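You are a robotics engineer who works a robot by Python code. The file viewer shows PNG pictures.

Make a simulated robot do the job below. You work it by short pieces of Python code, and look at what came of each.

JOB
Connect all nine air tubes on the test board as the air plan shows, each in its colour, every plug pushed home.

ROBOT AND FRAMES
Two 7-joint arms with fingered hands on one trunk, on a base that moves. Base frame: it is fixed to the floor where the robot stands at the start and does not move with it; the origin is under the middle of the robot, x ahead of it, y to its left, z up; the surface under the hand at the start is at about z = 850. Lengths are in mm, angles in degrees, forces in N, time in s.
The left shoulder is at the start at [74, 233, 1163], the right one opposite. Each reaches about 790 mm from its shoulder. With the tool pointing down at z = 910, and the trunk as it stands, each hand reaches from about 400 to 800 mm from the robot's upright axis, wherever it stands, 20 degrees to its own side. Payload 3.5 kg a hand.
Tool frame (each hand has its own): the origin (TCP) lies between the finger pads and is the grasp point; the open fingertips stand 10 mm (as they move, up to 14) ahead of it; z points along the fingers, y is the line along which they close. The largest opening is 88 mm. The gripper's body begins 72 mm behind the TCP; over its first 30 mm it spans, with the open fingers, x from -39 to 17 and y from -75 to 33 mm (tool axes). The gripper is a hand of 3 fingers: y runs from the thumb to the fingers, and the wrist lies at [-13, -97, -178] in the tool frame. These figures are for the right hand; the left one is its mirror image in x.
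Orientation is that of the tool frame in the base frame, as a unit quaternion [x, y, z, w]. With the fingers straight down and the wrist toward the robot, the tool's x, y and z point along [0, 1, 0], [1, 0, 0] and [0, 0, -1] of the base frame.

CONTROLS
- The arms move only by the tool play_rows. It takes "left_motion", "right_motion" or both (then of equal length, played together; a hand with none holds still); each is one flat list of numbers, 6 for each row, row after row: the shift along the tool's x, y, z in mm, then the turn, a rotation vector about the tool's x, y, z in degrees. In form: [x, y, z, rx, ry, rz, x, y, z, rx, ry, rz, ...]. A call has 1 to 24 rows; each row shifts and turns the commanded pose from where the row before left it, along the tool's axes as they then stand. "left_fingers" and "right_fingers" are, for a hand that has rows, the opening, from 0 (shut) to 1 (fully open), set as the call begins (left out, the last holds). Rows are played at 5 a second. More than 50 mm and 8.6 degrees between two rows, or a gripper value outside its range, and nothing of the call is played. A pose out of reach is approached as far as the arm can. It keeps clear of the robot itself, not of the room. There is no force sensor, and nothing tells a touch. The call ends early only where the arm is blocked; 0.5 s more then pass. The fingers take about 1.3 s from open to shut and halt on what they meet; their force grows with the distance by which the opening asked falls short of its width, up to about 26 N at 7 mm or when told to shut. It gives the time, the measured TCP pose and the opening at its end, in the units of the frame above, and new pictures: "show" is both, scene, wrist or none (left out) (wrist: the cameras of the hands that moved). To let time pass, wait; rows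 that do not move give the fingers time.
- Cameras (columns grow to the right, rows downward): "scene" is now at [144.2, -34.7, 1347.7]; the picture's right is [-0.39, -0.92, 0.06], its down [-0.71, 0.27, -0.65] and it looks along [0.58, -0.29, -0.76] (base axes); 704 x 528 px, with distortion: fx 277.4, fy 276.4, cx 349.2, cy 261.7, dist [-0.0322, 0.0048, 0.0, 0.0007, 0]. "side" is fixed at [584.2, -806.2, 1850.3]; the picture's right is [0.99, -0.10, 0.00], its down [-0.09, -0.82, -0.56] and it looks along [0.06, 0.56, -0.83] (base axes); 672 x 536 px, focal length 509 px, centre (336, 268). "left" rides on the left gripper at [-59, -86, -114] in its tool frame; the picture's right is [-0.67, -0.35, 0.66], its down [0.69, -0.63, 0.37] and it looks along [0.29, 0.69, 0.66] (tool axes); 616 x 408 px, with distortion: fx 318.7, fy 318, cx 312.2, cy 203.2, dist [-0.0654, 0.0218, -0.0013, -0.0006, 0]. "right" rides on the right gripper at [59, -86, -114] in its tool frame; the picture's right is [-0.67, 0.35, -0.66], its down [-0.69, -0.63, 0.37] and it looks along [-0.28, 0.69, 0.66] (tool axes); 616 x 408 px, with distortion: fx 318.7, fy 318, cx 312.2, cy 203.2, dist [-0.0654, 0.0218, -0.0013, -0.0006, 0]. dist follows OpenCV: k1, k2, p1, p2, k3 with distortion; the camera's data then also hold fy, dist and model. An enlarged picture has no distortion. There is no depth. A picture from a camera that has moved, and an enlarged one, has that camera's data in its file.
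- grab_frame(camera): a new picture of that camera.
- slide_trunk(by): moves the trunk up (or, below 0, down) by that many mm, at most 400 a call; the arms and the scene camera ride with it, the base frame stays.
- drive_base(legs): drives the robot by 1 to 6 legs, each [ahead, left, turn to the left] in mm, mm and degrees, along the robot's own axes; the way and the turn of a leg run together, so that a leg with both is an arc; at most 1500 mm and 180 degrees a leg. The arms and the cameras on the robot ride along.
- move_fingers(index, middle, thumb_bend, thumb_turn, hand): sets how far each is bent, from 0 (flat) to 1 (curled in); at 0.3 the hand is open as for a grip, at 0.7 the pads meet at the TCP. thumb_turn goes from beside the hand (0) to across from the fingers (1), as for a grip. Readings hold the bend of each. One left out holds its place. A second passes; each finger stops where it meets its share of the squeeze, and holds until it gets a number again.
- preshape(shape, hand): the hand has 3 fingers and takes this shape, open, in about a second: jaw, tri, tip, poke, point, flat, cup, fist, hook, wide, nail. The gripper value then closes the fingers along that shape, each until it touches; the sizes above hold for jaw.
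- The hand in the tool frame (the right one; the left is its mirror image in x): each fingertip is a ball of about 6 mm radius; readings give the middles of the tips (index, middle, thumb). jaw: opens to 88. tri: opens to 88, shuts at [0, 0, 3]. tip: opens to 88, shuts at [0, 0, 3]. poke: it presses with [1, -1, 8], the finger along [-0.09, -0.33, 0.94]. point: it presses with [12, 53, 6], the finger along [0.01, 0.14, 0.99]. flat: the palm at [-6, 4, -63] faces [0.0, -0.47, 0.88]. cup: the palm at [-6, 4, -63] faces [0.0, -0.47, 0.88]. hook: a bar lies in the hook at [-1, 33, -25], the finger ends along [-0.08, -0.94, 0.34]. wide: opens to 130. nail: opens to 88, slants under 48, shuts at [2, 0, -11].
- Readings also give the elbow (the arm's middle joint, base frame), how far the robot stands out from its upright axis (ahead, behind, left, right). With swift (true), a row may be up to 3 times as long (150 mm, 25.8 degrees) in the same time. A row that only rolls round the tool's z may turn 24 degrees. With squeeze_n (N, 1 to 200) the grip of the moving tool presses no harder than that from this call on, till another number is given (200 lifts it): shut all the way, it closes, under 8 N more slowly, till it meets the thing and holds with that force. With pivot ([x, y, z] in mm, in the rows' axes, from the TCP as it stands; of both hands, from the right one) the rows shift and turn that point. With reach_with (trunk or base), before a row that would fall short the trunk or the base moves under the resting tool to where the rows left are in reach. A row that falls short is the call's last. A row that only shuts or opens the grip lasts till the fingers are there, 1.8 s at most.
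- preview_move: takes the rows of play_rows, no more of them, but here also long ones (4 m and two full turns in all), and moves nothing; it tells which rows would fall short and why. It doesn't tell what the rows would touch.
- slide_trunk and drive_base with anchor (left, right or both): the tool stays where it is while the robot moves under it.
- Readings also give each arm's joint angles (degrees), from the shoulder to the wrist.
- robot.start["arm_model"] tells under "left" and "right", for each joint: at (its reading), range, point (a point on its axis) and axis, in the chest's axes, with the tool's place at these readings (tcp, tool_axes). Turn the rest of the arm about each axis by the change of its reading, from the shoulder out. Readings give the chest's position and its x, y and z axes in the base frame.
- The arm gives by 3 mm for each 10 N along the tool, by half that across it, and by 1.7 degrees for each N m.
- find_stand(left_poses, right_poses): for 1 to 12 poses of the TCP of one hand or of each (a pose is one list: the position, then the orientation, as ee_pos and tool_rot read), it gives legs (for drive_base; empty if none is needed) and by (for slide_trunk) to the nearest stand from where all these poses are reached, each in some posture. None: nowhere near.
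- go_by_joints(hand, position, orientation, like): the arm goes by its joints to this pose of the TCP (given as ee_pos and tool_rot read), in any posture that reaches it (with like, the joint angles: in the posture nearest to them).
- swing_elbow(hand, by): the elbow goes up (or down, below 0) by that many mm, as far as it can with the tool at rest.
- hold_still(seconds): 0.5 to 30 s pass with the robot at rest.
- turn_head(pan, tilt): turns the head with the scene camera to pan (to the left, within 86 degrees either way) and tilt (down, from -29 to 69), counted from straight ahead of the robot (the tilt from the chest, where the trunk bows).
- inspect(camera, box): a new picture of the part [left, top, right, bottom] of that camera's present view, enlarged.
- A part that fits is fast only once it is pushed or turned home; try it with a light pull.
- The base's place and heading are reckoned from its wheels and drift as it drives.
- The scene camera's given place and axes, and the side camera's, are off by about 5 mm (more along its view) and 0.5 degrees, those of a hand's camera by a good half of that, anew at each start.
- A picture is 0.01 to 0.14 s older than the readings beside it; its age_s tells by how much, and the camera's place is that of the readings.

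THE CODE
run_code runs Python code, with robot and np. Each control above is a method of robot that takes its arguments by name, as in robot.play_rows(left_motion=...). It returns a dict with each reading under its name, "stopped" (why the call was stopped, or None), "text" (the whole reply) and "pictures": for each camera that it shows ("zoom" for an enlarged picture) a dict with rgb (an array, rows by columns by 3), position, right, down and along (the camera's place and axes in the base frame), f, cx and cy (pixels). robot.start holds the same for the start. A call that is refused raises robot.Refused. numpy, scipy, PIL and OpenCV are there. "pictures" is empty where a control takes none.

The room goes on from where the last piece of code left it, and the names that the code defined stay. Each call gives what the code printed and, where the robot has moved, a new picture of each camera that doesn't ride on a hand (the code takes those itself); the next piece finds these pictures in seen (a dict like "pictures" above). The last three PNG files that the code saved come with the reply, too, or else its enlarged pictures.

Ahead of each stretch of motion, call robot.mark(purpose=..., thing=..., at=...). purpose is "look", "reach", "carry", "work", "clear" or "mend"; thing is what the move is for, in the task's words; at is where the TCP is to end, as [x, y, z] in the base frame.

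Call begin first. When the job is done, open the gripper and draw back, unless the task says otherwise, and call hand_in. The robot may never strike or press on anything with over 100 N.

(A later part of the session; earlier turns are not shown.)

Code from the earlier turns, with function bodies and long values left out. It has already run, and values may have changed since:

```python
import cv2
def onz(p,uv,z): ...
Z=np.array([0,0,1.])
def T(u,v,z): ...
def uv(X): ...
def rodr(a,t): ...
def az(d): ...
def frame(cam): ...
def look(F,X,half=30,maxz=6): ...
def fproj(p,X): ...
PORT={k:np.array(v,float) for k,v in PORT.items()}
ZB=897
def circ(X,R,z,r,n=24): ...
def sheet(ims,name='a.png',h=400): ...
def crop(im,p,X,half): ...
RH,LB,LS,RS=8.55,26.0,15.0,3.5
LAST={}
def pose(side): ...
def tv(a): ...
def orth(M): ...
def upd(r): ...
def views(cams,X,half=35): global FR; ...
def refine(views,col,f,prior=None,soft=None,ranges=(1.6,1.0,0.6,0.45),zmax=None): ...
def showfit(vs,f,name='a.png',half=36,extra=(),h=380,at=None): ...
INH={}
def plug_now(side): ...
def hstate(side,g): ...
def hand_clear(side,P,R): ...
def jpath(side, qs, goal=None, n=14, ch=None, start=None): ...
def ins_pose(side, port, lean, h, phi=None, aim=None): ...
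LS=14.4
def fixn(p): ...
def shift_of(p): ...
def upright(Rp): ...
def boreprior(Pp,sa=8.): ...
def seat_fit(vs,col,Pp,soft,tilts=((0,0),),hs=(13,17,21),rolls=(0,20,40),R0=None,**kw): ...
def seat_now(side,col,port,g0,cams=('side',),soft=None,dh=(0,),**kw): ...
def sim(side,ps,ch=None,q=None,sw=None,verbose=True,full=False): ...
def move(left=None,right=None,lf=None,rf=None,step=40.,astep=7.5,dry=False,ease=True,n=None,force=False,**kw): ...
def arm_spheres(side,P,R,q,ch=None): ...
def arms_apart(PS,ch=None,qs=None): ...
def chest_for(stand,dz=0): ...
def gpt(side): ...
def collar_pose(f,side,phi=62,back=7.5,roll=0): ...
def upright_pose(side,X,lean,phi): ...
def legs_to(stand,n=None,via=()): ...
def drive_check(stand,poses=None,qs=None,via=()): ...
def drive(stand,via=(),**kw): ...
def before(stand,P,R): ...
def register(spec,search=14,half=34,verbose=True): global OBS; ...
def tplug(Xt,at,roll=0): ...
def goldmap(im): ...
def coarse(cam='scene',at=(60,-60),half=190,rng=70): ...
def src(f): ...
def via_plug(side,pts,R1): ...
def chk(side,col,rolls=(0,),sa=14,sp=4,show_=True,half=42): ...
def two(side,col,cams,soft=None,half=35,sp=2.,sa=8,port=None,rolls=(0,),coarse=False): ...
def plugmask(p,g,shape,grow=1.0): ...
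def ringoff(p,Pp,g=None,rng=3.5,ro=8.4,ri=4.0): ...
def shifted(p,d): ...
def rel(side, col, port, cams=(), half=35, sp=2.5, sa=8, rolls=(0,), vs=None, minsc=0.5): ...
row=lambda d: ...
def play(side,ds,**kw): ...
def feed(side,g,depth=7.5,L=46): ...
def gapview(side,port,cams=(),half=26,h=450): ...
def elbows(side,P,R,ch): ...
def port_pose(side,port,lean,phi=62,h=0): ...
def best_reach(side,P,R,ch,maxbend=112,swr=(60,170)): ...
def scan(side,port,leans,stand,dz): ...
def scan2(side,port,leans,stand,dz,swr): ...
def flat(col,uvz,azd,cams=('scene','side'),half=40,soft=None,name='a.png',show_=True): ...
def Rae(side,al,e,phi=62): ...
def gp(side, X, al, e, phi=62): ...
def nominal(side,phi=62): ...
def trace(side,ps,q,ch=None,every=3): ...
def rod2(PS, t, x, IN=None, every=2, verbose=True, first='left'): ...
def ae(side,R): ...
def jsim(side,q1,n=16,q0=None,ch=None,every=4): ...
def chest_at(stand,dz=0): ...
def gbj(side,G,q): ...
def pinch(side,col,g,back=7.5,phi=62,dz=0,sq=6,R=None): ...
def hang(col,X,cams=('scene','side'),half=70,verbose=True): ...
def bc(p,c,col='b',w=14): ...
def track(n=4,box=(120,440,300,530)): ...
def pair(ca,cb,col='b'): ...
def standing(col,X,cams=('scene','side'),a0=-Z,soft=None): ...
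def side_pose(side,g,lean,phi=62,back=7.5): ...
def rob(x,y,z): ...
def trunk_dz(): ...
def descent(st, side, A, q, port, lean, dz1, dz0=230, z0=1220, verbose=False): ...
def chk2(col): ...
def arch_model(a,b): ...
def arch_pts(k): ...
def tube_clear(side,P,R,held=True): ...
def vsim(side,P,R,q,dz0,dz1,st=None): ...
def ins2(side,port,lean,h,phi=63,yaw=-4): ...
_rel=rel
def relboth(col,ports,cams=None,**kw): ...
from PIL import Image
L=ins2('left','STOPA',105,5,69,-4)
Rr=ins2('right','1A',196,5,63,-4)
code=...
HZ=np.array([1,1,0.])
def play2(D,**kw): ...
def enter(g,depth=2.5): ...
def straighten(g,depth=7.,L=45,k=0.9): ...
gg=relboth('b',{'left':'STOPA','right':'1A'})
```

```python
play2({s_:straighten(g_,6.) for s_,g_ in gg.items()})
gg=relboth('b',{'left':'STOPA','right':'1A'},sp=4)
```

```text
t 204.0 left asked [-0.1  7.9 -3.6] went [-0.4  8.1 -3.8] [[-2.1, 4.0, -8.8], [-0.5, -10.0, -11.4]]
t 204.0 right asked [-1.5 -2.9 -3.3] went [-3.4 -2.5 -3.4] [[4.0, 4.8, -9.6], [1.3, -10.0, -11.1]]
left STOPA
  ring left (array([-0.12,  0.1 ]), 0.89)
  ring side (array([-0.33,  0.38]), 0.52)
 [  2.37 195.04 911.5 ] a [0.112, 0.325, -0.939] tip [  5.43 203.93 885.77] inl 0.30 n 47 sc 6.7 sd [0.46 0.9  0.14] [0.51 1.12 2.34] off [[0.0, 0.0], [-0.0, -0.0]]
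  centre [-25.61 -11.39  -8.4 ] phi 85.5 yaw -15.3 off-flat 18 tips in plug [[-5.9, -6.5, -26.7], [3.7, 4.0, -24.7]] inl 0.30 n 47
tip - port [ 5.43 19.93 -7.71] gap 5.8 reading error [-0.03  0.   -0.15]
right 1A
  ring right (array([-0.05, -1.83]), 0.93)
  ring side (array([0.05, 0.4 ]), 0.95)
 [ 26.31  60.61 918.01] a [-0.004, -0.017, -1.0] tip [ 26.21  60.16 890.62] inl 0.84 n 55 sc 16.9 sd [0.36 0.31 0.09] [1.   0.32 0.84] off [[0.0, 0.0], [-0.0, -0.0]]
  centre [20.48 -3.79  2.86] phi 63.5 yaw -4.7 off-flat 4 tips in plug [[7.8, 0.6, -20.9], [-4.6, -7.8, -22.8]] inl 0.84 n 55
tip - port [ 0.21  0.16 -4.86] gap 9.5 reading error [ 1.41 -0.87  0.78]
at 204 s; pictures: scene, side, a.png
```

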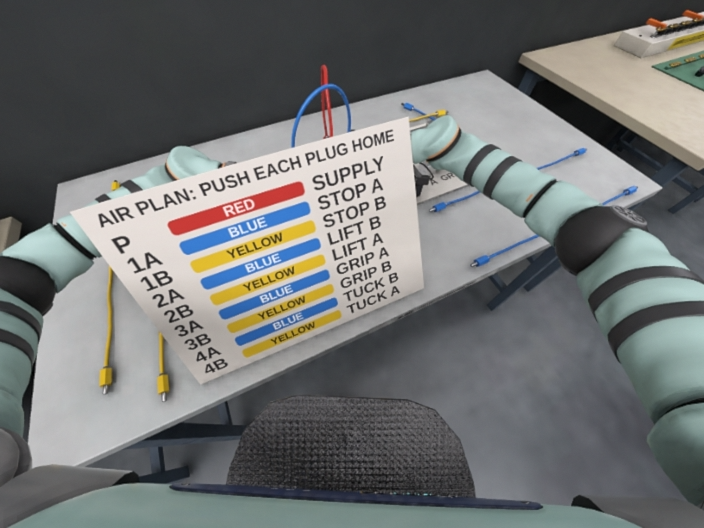

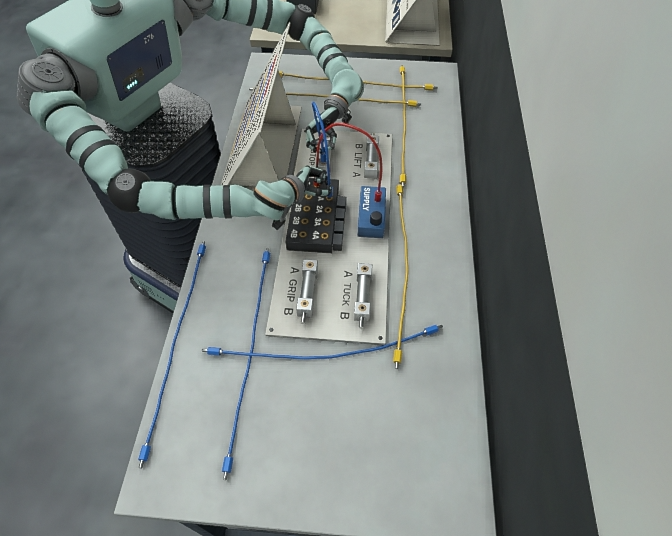

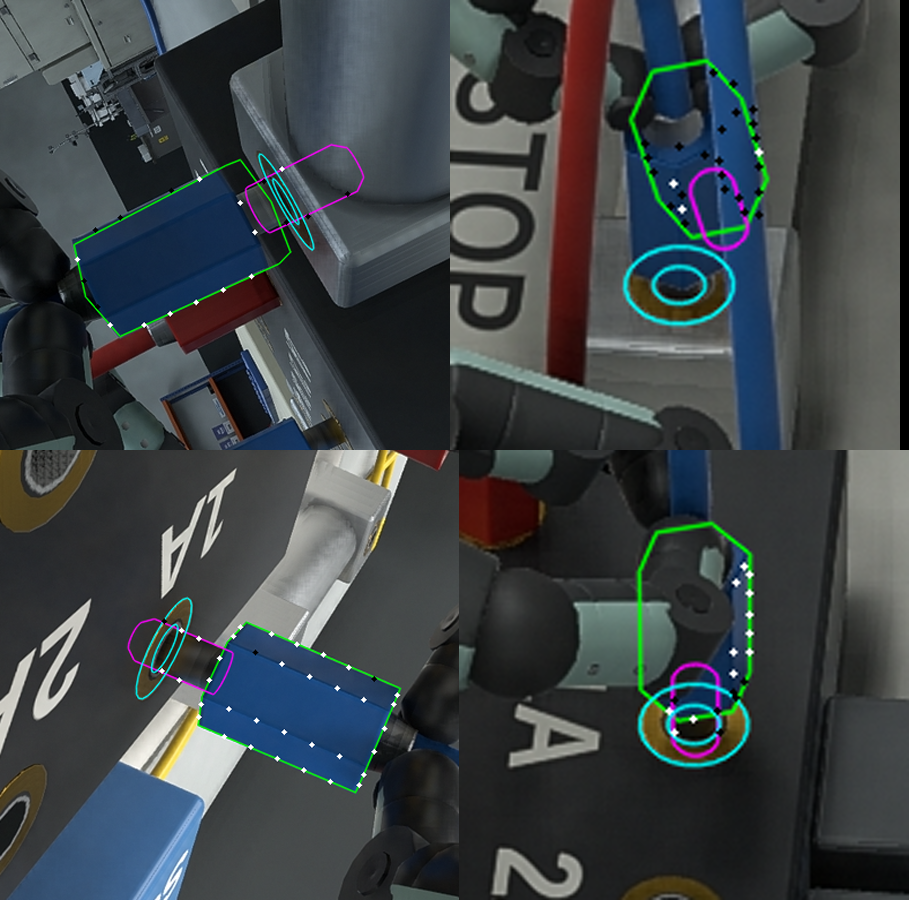

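```python
code='''
def inbore(side,col,port,gaps,R0=None,cams=(),half=32,usering=True):
    Pp=T(*PORT[port]);at=Pp+Z*16;vs=views([side]+list(cams),at,half);ws=[];soft=[];best=None;R0=upright(plug_now(side)[1] if R0 is None else R0)
    for p in vs:
        o=ringoff(p,Pp,dict(X=Pp+Z*(13+gaps[0]),R=R0),rng=3) if usering and gaps[0]>3 else None;ok=o is not None and o[1]>0.7
        ws.append(shifted(p,o[0]) if ok else p);soft.append(0.15 if ok else 0.8)
    for gp_ in gaps:
        for rl in (0,20,40):
            g=refine(ws,col,dict(X=Pp+Z*(13+gp_),R=R0@rodr(Z,np.radians(rl))),boreprior(Pp),soft,ranges=(2.2,1.2,0.6))
            if g.get('score',0)>(best or {}).get('score',-1): best=g
    g=refine(ws,col,best,boreprior(Pp),soft,ranges=(1.0,0.6,0.45));g['d']=g['tip']-Pp;g['gap']=(g['X']+g['a']*LB/2-Pp)[2]
    print(side,port,'gap %.1f a'%g['gap'],tv(g['a']).round(3).tolist(),'soft',soft,end='');hstate(side,g)
    showfit(ws,g,h=420,extra=[circ(Pp,np.eye(3),0,8.4)],at=at,half=half);return g
def stack(fs):
    out=[];ims=[]
    for f in fs: out.append(f());ims.append(np.asarray(Image.open('a.png').convert('RGB')))
    h=max(i.shape[0] for i in ims);Image.fromarray(np.hstack([np.pad(i,((0,h-i.shape[0]),(0,0),(0,0))) for i in ims])).save('a.png');return out
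'''
open('lib_v2.py','a').write(code);exec(code)
gl=inbore('left','b','STOPA',(9,11,7))
```

```text
left STOPA gap 6.9 a [0.031, 0.017, -0.999] soft [0.15]  centre [-20.94  -4.87   0.2 ] phi 69.1 yaw -6.0 off-flat -13 tips in plug [[-5.4, -4.3, -21.6], [8.3, -0.1, -22.6]] inl 0.70 n 37
at 204 s; pictures: a.png
```

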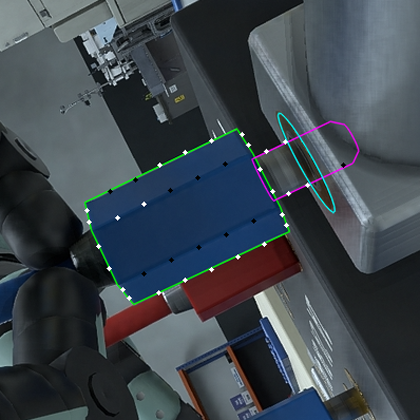

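```python
play2({'left':[-Z*13/4]*4,'right':[-Z*15/4]*4},squeeze_n=16)
gl,gr=stack([lambda:inbore('left','b','STOPA',(0,2)),lambda:inbore('right','b','1A',(0,2))])
```

```text
t 205.3 left asked [  0.   0. -13.] went [-1.   0.  -6.9] [[-2.1, 4.0, -8.8], [1.8, -9.5, -11.4]]
t 205.3 right asked [  0.   0. -15.] went [ -0.4   0.6 -12.4] [[2.5, 4.9, -10.0], [-1.2, -10.6, -10.8]]
left STOPA gap 2.9 a [0.019, 0.033, -0.999] soft [0.8]  centre [-17.92  -5.9   -0.24] phi 70.2 yaw -5.2 off-flat -10 tips in plug [[-6.4, -5.9, -18.6], [6.7, -1.2, -21.9]] inl 0.81 n 36
right 1A gap -0.8 a [0.003, -0.035, -0.999] soft [0.8]  centre [17.34 -4.98  2.61] phi 63.5 yaw -5.7 off-flat 1 tips in plug [[9.2, 0.6, -19.8], [-4.4, -7.5, -21.9]] inl 0.85 n 34
at 205 s; pictures: scene, side, a.png
```

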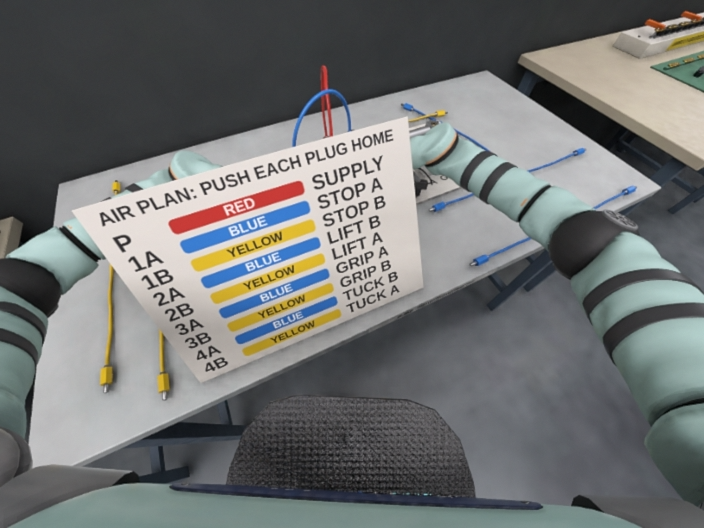

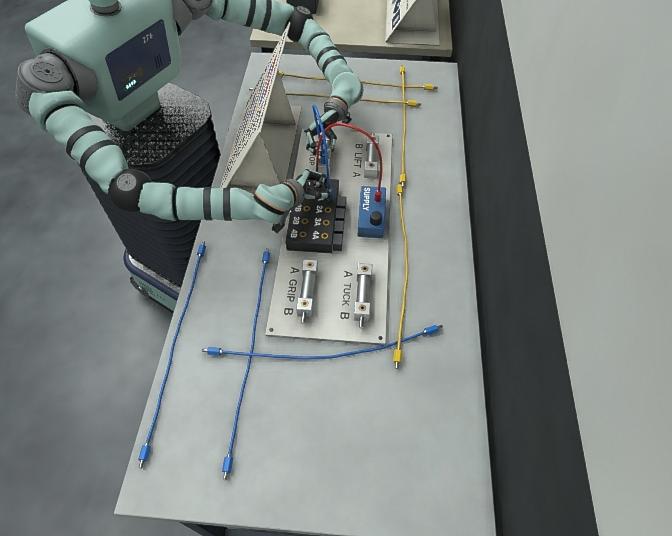

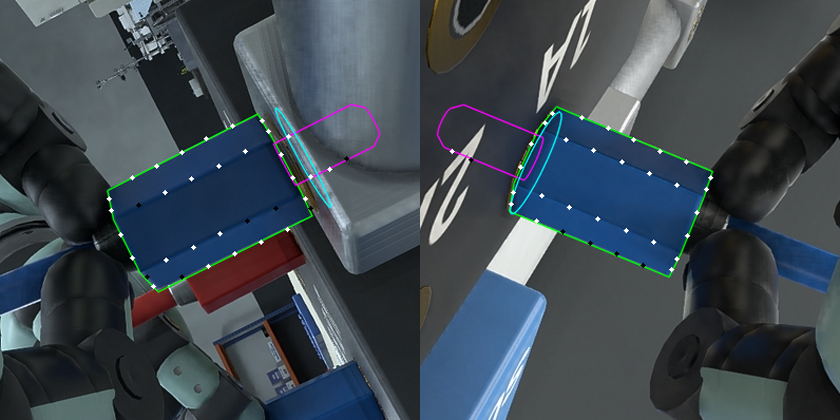

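```python
play2({'left':[-Z*1.5]*3,'right':[Z*3,Z*2.5,Z*2]})
gl,gr=stack([lambda:inbore('left','b','STOPA',(0,2)),lambda:inbore('right','b','1A',(0,2))])
```

```text
t 206.3 left asked [ 0.   0.  -4.5] went [ 0.8 -0.1 -3.1] [[-2.1, 4.0, -8.8], [1.8, -9.5, -11.4]]
t 206.3 right asked [0.  0.  7.5] went [-0.3 -0.7  2.8] [[2.6, 4.2, -10.6], [0.3, -10.0, -11.5]]
left STOPA gap -0.0 a [0.033, 0.019, -0.999] soft [0.8]  centre [-17.91  -5.12  -0.78] phi 69.5 yaw -5.8 off-flat -10 tips in plug [[-7.1, 2.6, -18.4], [3.6, -6.3, -21.6]] inl 0.74 n 35
right 1A gap -0.4 a [0.003, -0.024, -1.0] soft [0.8]  centre [19.42 -5.02  3.83] phi 63.3 yaw -5.2 off-flat 4 tips in plug [[9.0, -0.3, -22.3], [-3.0, -8.2, -23.4]] inl 0.94 n 32
at 206 s; pictures: scene, side, a.png
```

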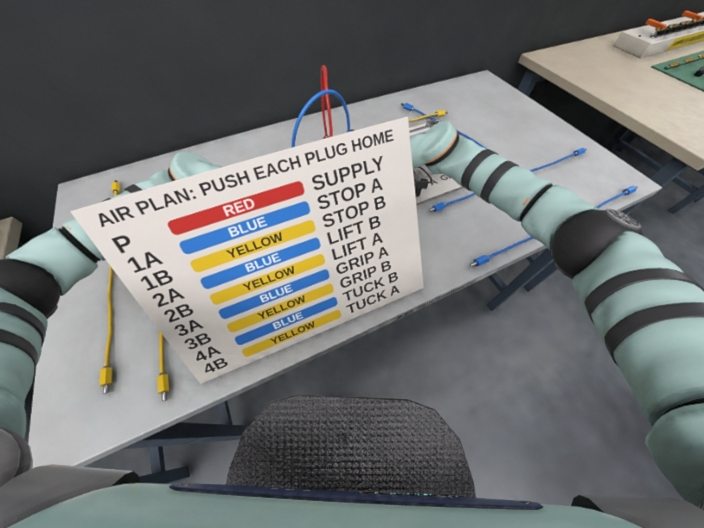

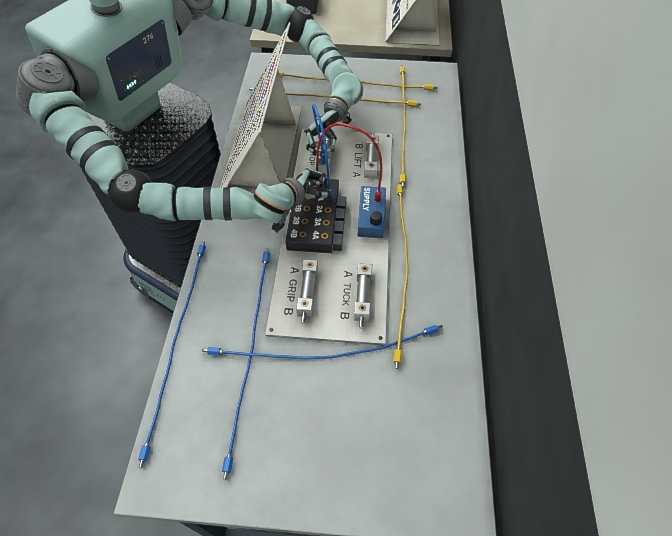

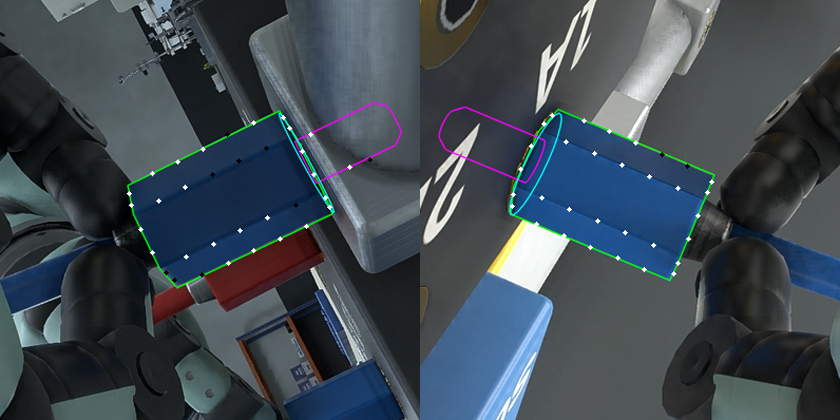

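```python
play2({'left':[Z*5,Z*3.5,Z*3]})
def seats(spec,half=22):
    ims=[]
    for cam,port in spec:
        X=T(*PORT[port])+Z*6;p=look(frame(cam),X,half)
        if p is not None: ims.append(crop(np.asarray(p['rgb']),p,X,half))
    sheet(ims,'a.png',400)
gl=inbore('left','b','STOPA',(0,2));seats([('left','STOPA'),('right','1A'),('side','STOPA'),('side','1A')])
```

```text
t 207.6 left asked [ 0.   0.  11.5] went [ 0.4 -0.6  3.6] [[-2.1, 4.0, -8.8], [1.7, -9.6, -10.7]]
left STOPA gap 0.9 a [-0.012, 0.043, -0.999] soft [0.8]  centre [-20.47  -5.56   0.16] phi 71.3 yaw -3.9 off-flat -8 tips in plug [[-8.1, 2.6, -20.9], [2.8, -5.9, -24.1]] inl 0.74 n 35
at 208 s; pictures: scene, side, a.png
```

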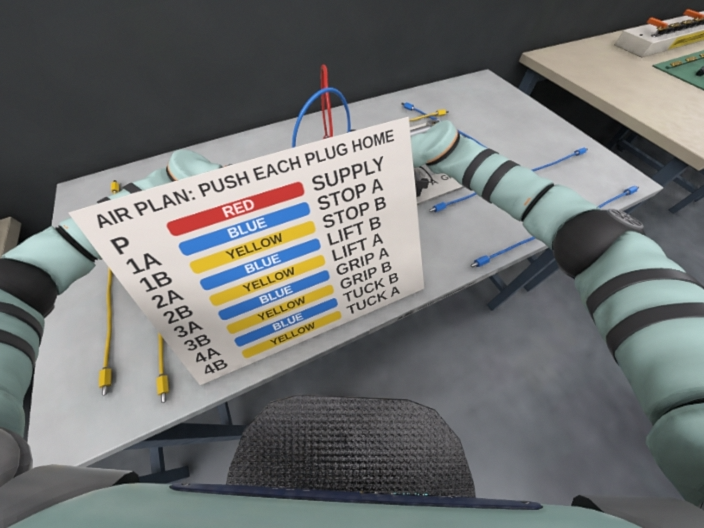

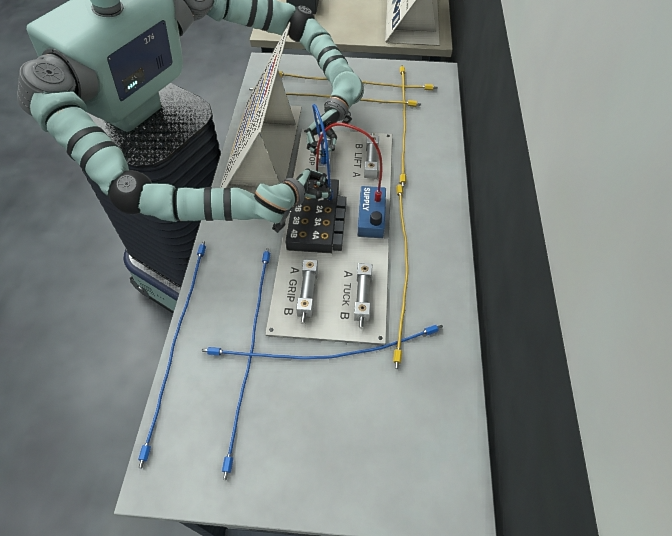

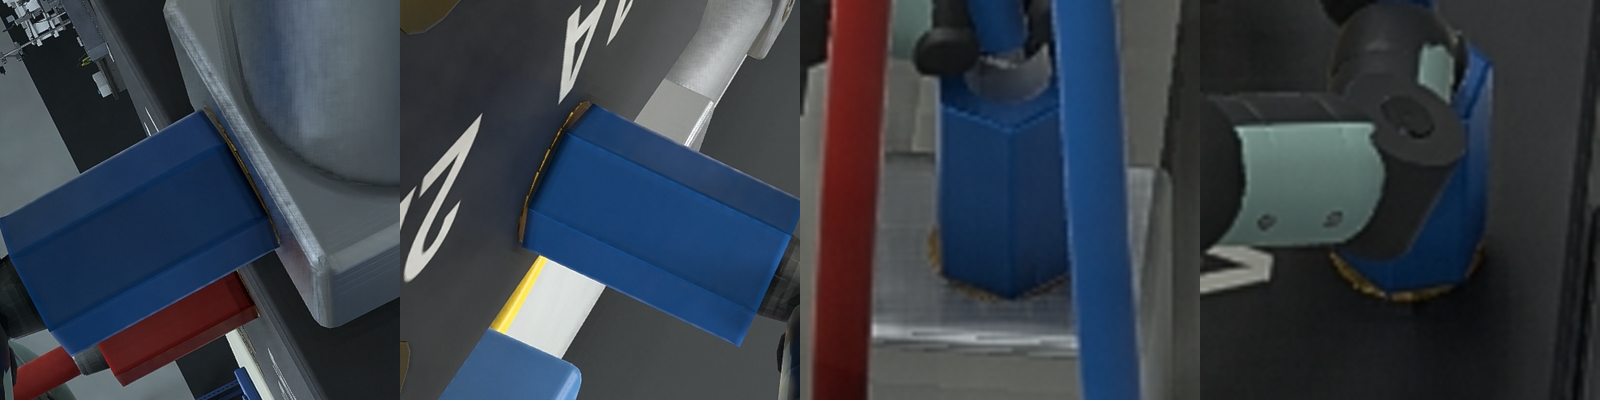

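```python
play2({'left':[Z*2.5]*2,'right':[Z*2]*2})
seats([('left','STOPA'),('right','1A')])
```

```text
t 208.7 left asked [0. 0. 5.] went [ 0.2 -0.2  4.9] [[-2.1, 4.0, -8.8], [1.7, -9.6, -10.7]]
t 208.7 right asked [0. 0. 4.] went [0.6 0.9 3.1] [[3.1, 2.6, -9.7], [0.3, -10.0, -11.5]]
at 209 s; pictures: scene, side, a.png
```

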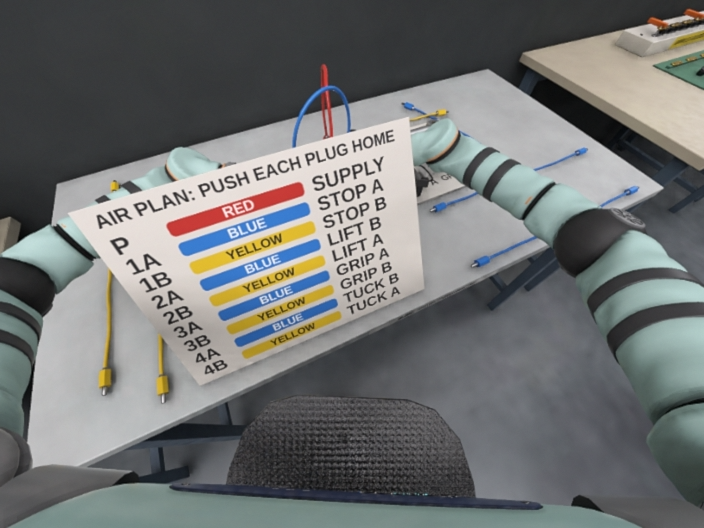

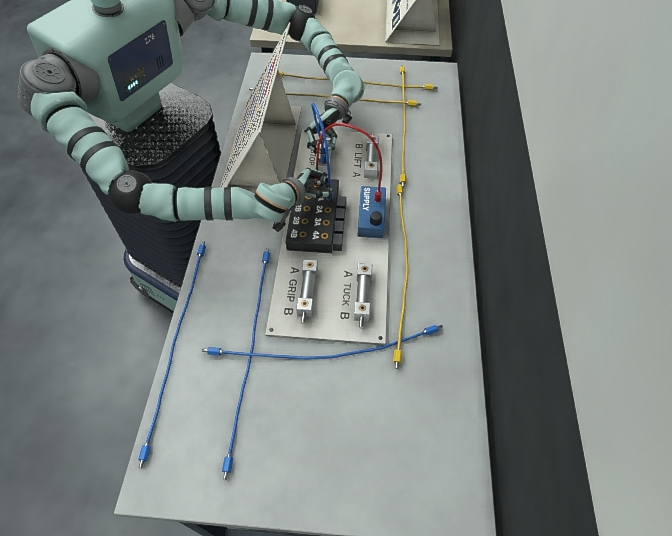

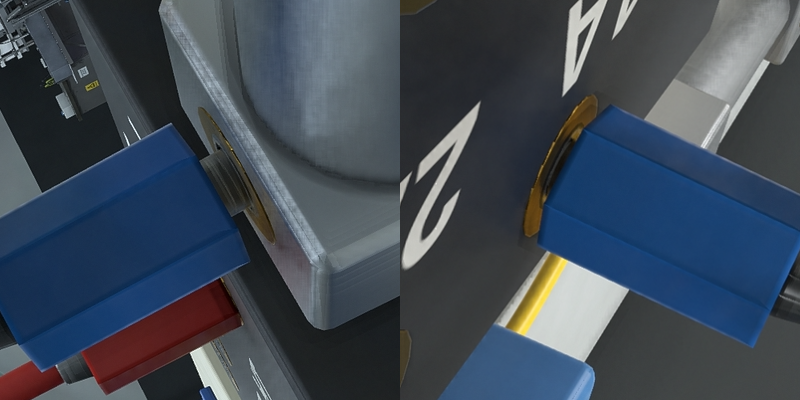

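```python
code='''
class Gauge:
    # travel of the plug and of the camera against the board, from small patches in the hand camera's enlarged picture
    def __init__(s,side,port,ref,gap0):
        s.side=side;s.Pp=T(*PORT[port]);s.F=frame(side);s.at=s.Pp+Z*12;s.p=look(s.F,s.at,36);s.gap0=gap0;s.cmd=0;s.ims=[]
        s.pts=[s.Pp+Z*(gap0+20),s.Pp+ref[0]*U+ref[1]*V+ref[2]*Z];s.P0=pose(side)
    def read(s,cmd=0):
        s.cmd+=cmd;p=look(s.F,s.at,36);g=lambda q:cv2.GaussianBlur(np.log(np.asarray(q['rgb']).astype(np.float32)+15),(0,0),1);A,B=g(s.p),g(p);o=[]
        for X,w in zip(s.pts,(10,8)):
            c=fproj(s.p,X);e=fproj(s.p,X+Z)-c;n=int(w*np.linalg.norm(e));x,y=int(c[0]),int(c[1]);x0,y0=max(0,x-n),max(0,y-n);tp=A[y0:y+n,x0:x+n]
            m=cv2.matchTemplate(B,tp,cv2.TM_CCOEFF_NORMED);j,i=np.unravel_index(m.argmax(),m.shape);d=np.array([i-x0,j-y0]);o.append((d@e/(e@e),m.max()))
        gap=s.gap0+o[0][0]-o[1][0];P,R=pose(s.side);s.ims.append(crop(np.asarray(p['rgb']),s.p,s.at,30))
        print('%s cmd %.1f gap %.1f hand %.1f (read %.1f) arm give %.1f finger give %.1f turn %.2f (match %.2f %.2f)'%(s.side,s.cmd,gap,-o[1][0],(P-s.P0[0])[2],s.cmd+o[1][0],-o[0][0],np.degrees(np.linalg.norm(rv(R@s.P0[1].T))),o[0][1],o[1][1]));return gap
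'''
open('lib_v2.py','a').write(code);exec(code)
gl,gr=stack([lambda:inbore('left','b','STOPA',(5,7)),lambda:inbore('right','b','1A',(3.1,2))])
GL=Gauge('left','STOPA',(13,10,-5),gl['gap']);GRr=Gauge('right','1A',(0,-19,0),gr['gap']);GL.read();GRr.read()
ims=[]
for G_ in (GL,GRr):
    im=np.asarray(G_.p['rgb']).copy()
    for X in G_.pts: cv2.circle(im,tuple(int(v) for v in fproj(G_.p,X)),6,(255,0,0),2)
    ims.append(im)
sheet(ims,'b.png',408)
```

```text
left STOPA gap 3.1 a [-0.012, 0.046, -0.999] soft [0.15]  centre [-22.99  -5.5    0.95] phi 71.4 yaw -4.1 off-flat -7 tips in plug [[-7.9, 2.3, -23.5], [3.2, -6.0, -26.8]] inl 0.83 n 36
right 1A gap 1.6 a [-0.041, -0.007, -0.999] soft [0.15]  centre [21.6  -5.41  4.04] phi 65.5 yaw -3.7 off-flat 4 tips in plug [[3.5, -7.4, -23.0], [-8.0, -1.7, -25.5]] inl 0.88 n 33
left cmd 0.0 gap 3.1 hand -0.0 (read 0.0) arm give 0.0 finger give -0.0 turn 0.00 (match 1.00 1.00)
right cmd 0.0 gap 1.6 hand -0.0 (read 0.0) arm give 0.0 finger give -0.0 turn 0.00 (match 1.00 1.00)
at 209 s; pictures: a.png, b.png
```

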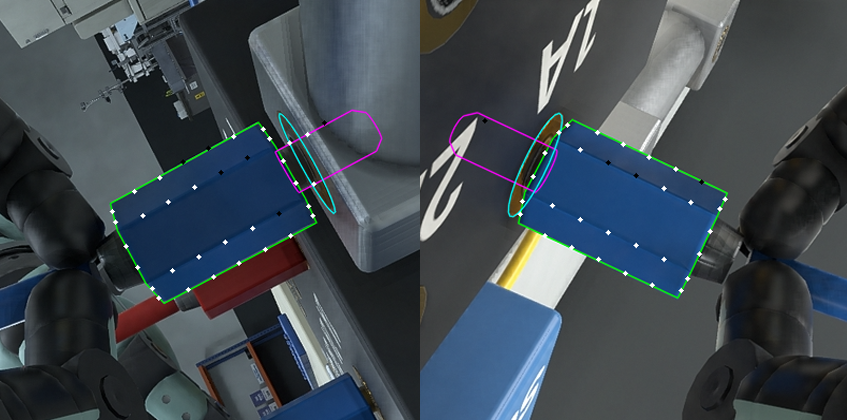

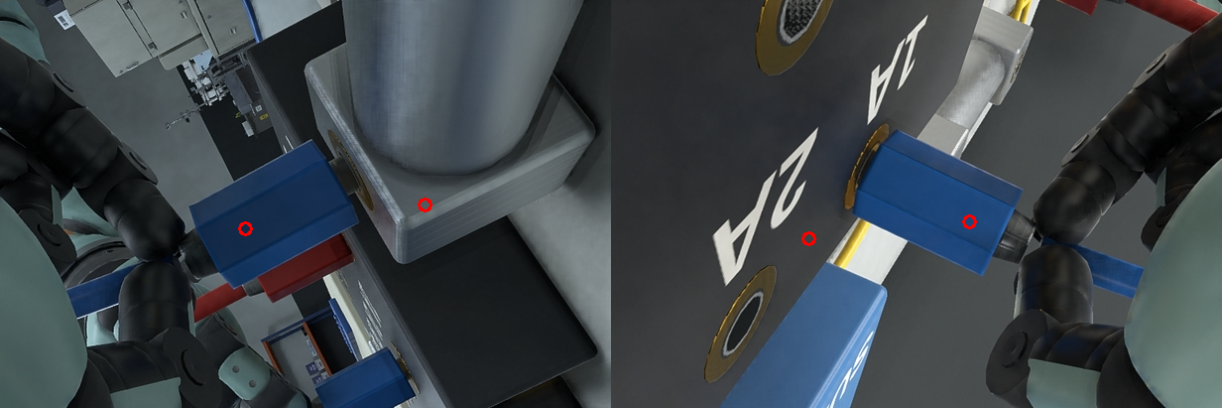

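```python
GL.pts[1]=onz(GL.p,(402,232),T(*PORT['STOPA'])[2]-0.5);GRr.pts[1]=onz(GRr.p,(790-611,185),ZB);print(uv(GL.pts[1]),uv(GRr.pts[1]))
GL.pts[0]=GL.Pp+Z*(3.1+24);GRr.pts[0]=GRr.Pp+Z*(1.6+24)
robot.mark(purpose='mend',thing='blue plugs into 1A and STOP A',at=[float(v) for v in pose('right')[0]-Z*10])
for d in (4,3,3,3):
    P_={s_:pose(s_) for s_ in ('left','right')}
    upd(robot.play_rows(**{s_+'_motion':[float(x) for x in np.r_[P_[s_][1].T@(-Z*d),0,0,0]] for s_ in P_}));GL.read(-d);GRr.read(-d)
sheet(GL.ims,'a.png',300);sheet(GRr.ims,'b.png',300)
```

```text
[ 12.8  184.51 892.98] [  4.23  28.38 895.48]
left cmd -4.0 gap 2.8 hand -0.8 (read -1.2) arm give -3.2 finger give -0.4 turn 0.11 (match 0.89 0.99)
right cmd -4.0 gap 1.4 hand -0.5 (read -1.6) arm give -3.5 finger give -0.3 turn 0.19 (match 0.97 0.98)
left cmd -7.0 gap 2.2 hand -1.3 (read -2.9) arm give -5.7 finger give -0.3 turn 0.26 (match 0.85 0.97)
right cmd -7.0 gap 1.1 hand -1.2 (read -1.1) arm give -5.8 finger give -0.7 turn 0.34 (match 0.93 0.96)
left cmd -10.0 gap 0.9 hand -2.7 (read -3.6) arm give -7.3 finger give -0.5 turn 0.26 (match 0.84 0.94)
right cmd -10.0 gap -0.7 hand -3.0 (read -3.2) arm give -7.0 finger give -0.7 turn 0.34 (match 0.89 0.85)
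left cmd -13.0 gap -0.8 hand -4.4 (read -5.3) arm give -8.6 finger give -0.5 turn 0.41 (match 0.84 0.85)
right cmd -13.0 gap -0.7 hand -3.5 (read -3.7) arm give -9.5 finger give -1.2 turn 0.55 (match 0.86 0.81)
at 211 s; pictures: scene, side, a.png, b.png
```

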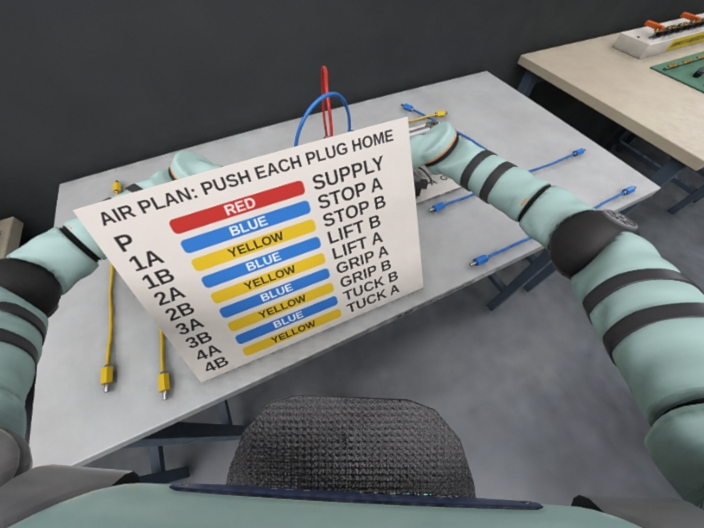

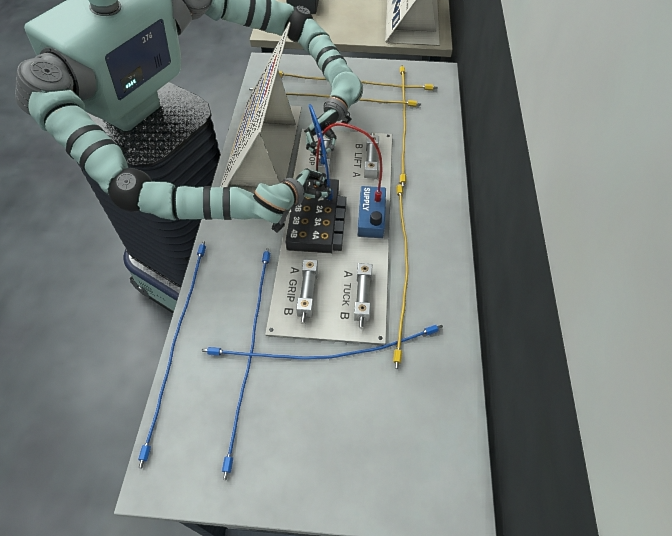

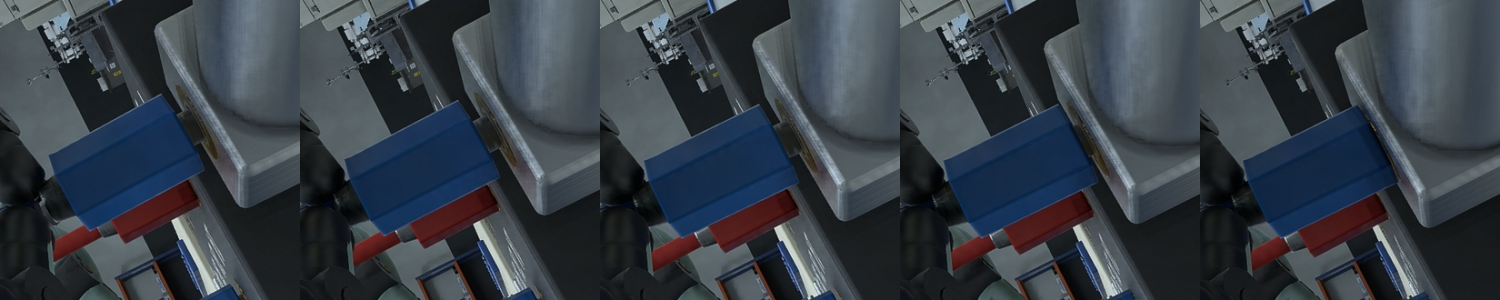

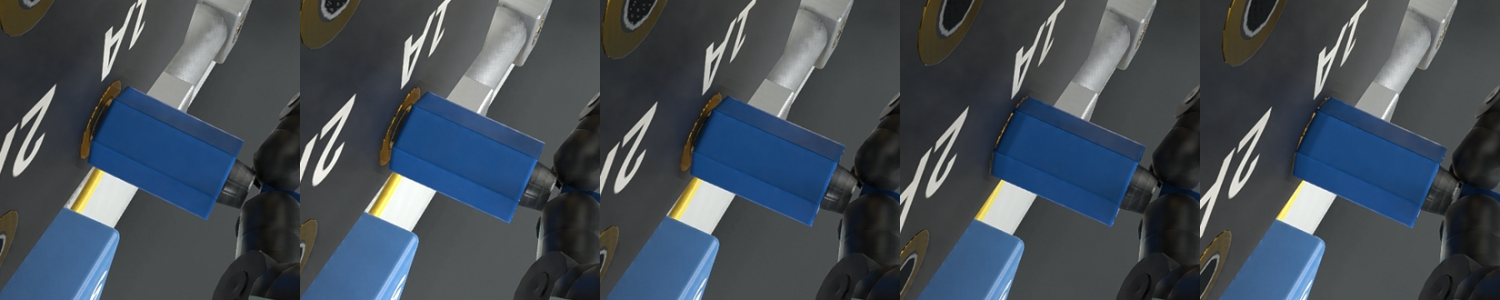

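```python
def stepz(D):
    upd(robot.play_rows(**{s_+'_motion':[float(x) for x in np.r_[pose(s_)[1].T@(Z*d),0,0,0]] for s_,d in D.items()}))
for dl,dr in ((-4,-3),(-4,-3),(-3,-3)):
    stepz({'left':dl,'right':dr});GL.read(dl);GRr.read(dr);print(LAST['chest position'],np.round(LAST['chest axes'][0],4).tolist())
sheet(GL.ims[-4:],'a.png',350);sheet(GRr.ims[-4:],'b.png',350)
```

```text
left cmd -17.0 gap -1.1 hand -5.1 (read -5.9) arm give -11.9 finger give -0.8 turn 0.53 (match 0.80 0.81)
right cmd -16.0 gap -0.7 hand -5.2 (read -4.9) arm give -10.8 finger give -2.9 turn 0.55 (match 0.72 0.67)
[169.6, 417.8, 1144.3] [0.7675, -0.6253, -0.1414]
left cmd -21.0 gap -1.3 hand -6.0 (read -6.7) arm give -15.0 finger give -1.6 turn 0.78 (match 0.76 0.77)
right cmd -19.0 gap -0.7 hand -5.7 (read -5.3) arm give -13.3 finger give -3.4 turn 0.63 (match 0.69 0.63)
[169.9, 418.8, 1144.4] [0.7676, -0.6254, -0.1404]
left cmd -24.0 gap -1.3 hand -6.0 (read -6.8) arm give -18.0 finger give -1.6 turn 0.92 (match 0.76 0.76)
right cmd -22.0 gap -0.7 hand -5.9 (read -5.4) arm give -16.1 finger give -3.6 turn 0.62 (match 0.71 0.61)
[168.6, 420.5, 1145.4] [0.7677, -0.6255, -0.1394]
at 213 s; pictures: scene, side, a.png, b.png
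```

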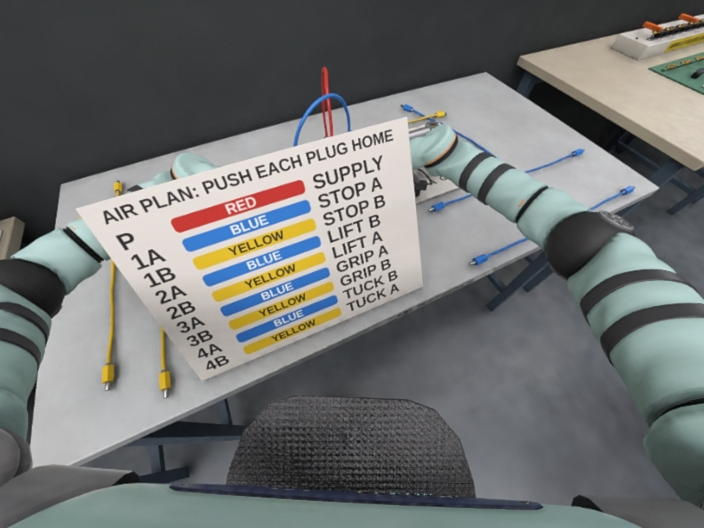

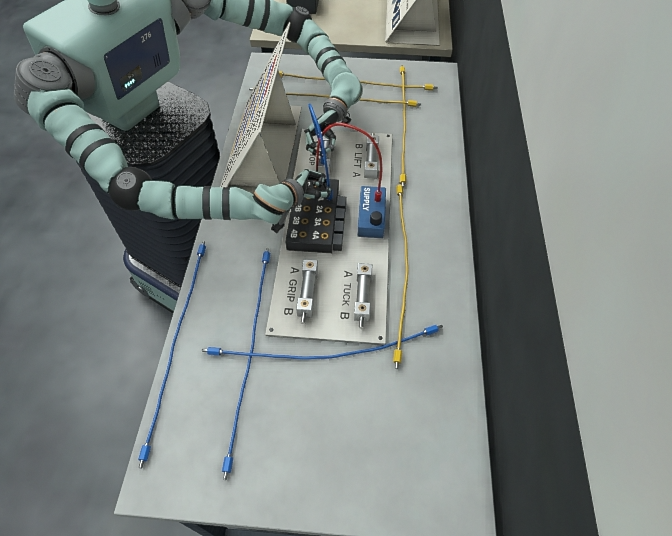

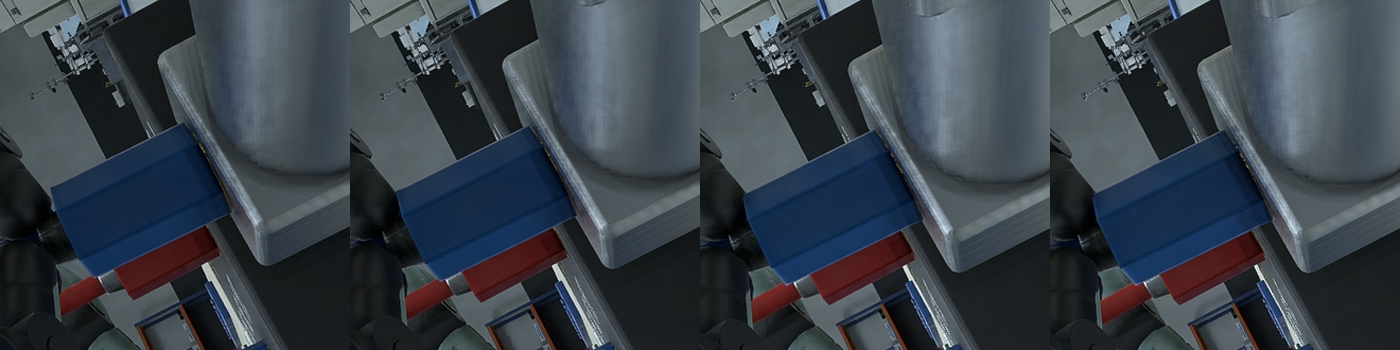

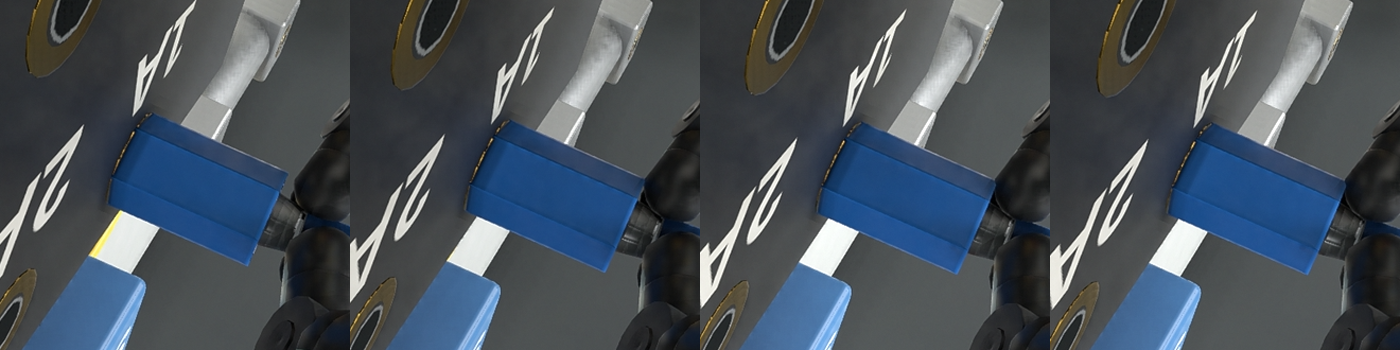

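```python
stepz({'left':14.5,'right':13});g0={'left':GL.read(14.5),'right':GRr.read(13)};GG={'left':GL,'right':GRr};act=['left','right']
for k in range(4):
    if not act: break
    stepz({s_:2 for s_ in act})
    for s_ in list(act):
        if GG[s_].read(2)>g0[s_]+0.6: act.remove(s_)
sheet(GL.ims[-5:],'a.png',320);sheet(GRr.ims[-5:],'b.png',320)
```

```text
left cmd -9.5 gap -1.5 hand -5.7 (read -7.5) arm give -3.8 finger give -1.1 turn 0.25 (match 0.80 0.81)
right cmd -9.0 gap -0.3 hand -5.0 (read -6.6) arm give -4.0 finger give -3.1 turn 0.19 (match 0.70 0.72)
left cmd -7.5 gap -1.3 hand -5.2 (read -7.1) arm give -2.3 finger give -0.8 turn 0.00 (match 0.81 0.82)
right cmd -7.0 gap -0.3 hand -5.0 (read -6.5) arm give -2.0 finger give -3.0 turn 0.30 (match 0.70 0.73)
left cmd -5.5 gap -1.2 hand -4.6 (read -6.0) arm give -0.9 finger give -0.2 turn 0.10 (match 0.82 0.84)
right cmd -5.0 gap -0.3 hand -4.7 (read -6.3) arm give -0.3 finger give -2.8 turn 0.30 (match 0.71 0.75)
left cmd -3.5 gap 0.2 hand -3.8 (read -5.0) arm give 0.3 finger give -0.8 turn 0.16 (match 0.89 0.87)
right cmd -3.0 gap -3.2 hand -4.2 (read -4.1) arm give 1.2 finger give 0.6 turn 0.30 (match 0.71 0.79)
right cmd -1.0 gap 0.0 hand -3.6 (read -4.8) arm give 2.6 finger give -2.0 turn 0.39 (match 0.74 0.84)
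at 216 s; pictures: scene, side, a.png, b.png
```

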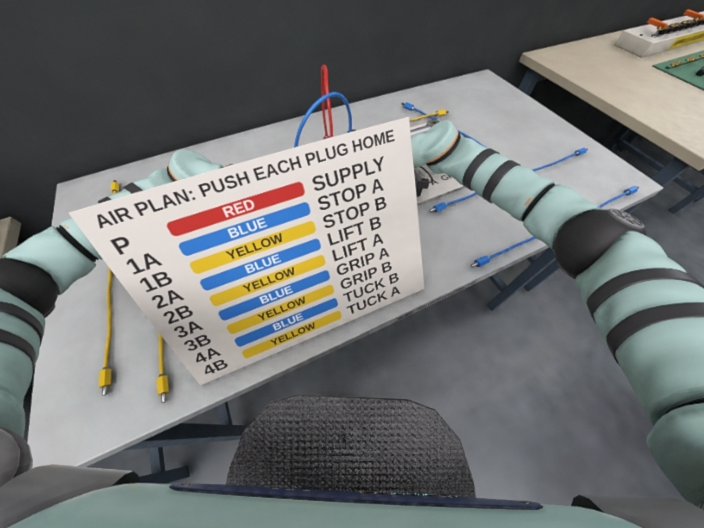

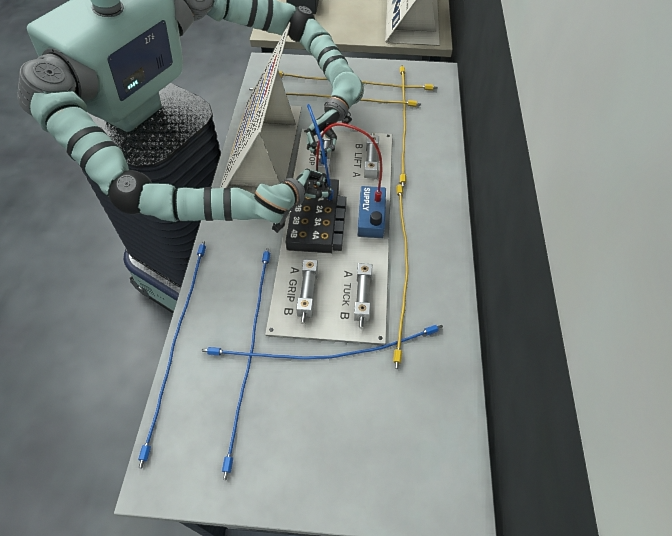

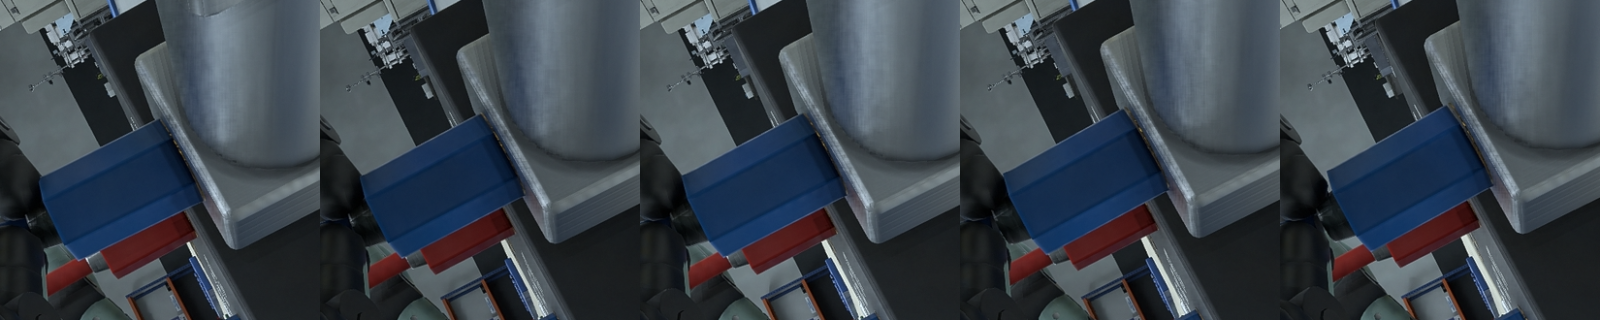

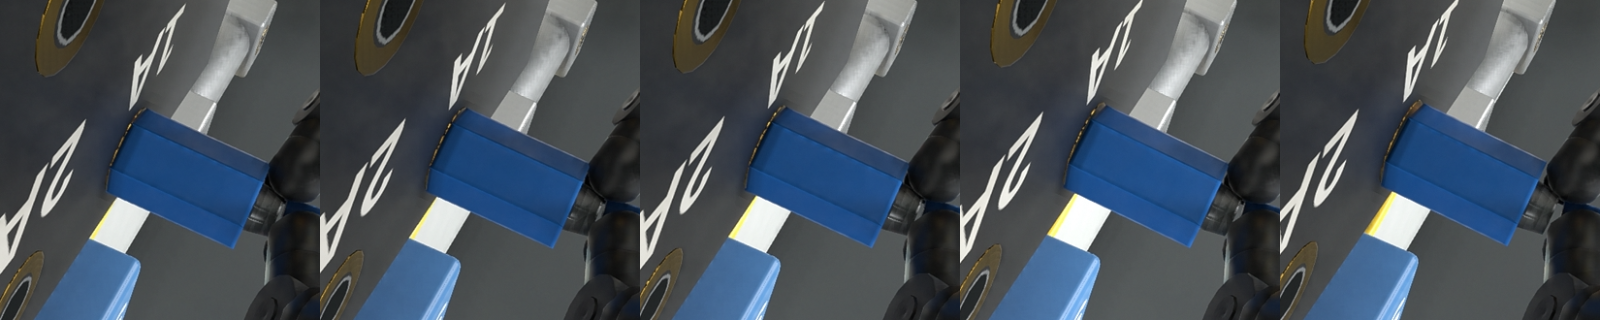

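```python
def seatz(spec,half=12,h=500,name='a.png'):
    ims=[]
    for cam,port in spec:
        X=T(*PORT[port])+Z*2;p=look(frame(cam),X,half)
        if p is not None:
            im=crop(np.asarray(p['rgb']),p,X,half);ims.append((255*(im/255.)**0.7).astype(np.uint8))
    sheet(ims,name,h)
seatz([('left','STOPA'),('right','1A'),('side','STOPA')])
```

```text
at 216 s; pictures: a.png
```

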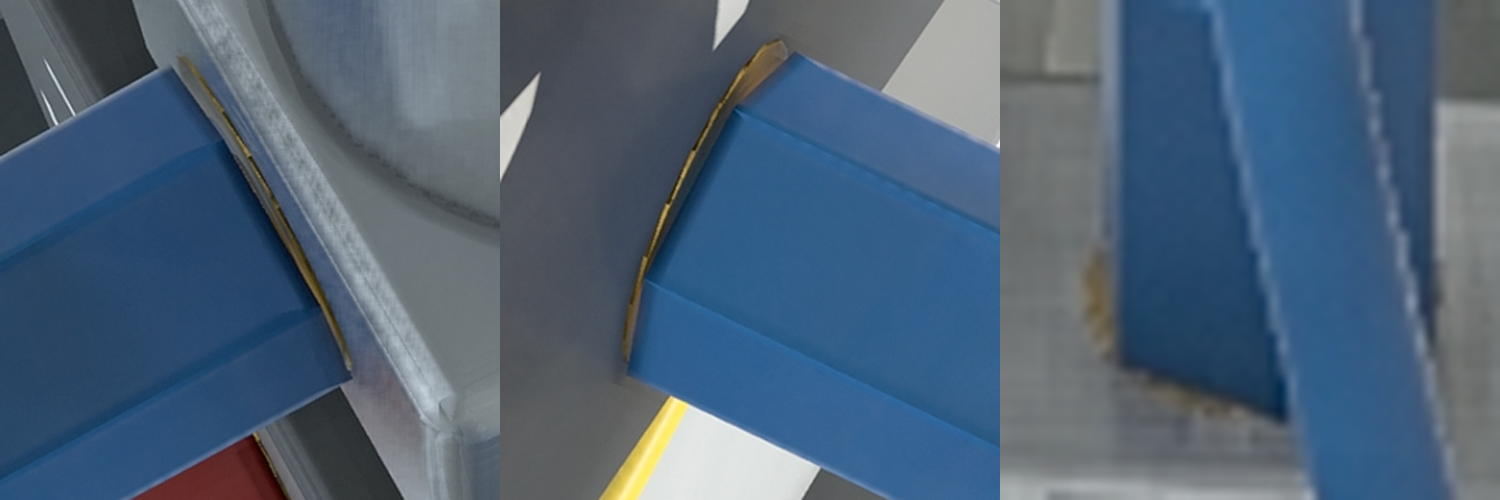

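```python
stepz({'left':3});GL.read(3);GRr.read(0)
seatz([('left','STOPA'),('right','1A')])
```

```text
left cmd -0.5 gap 1.9 hand -1.4 (read -0.7) arm give 0.9 finger give -0.1 turn 0.28 (match 0.97 0.98)
right cmd -1.0 gap 0.1 hand -3.5 (read -4.8) arm give 2.5 finger give -2.0 turn 0.39 (match 0.73 0.85)
at 216 s; pictures: scene, side, a.png
```

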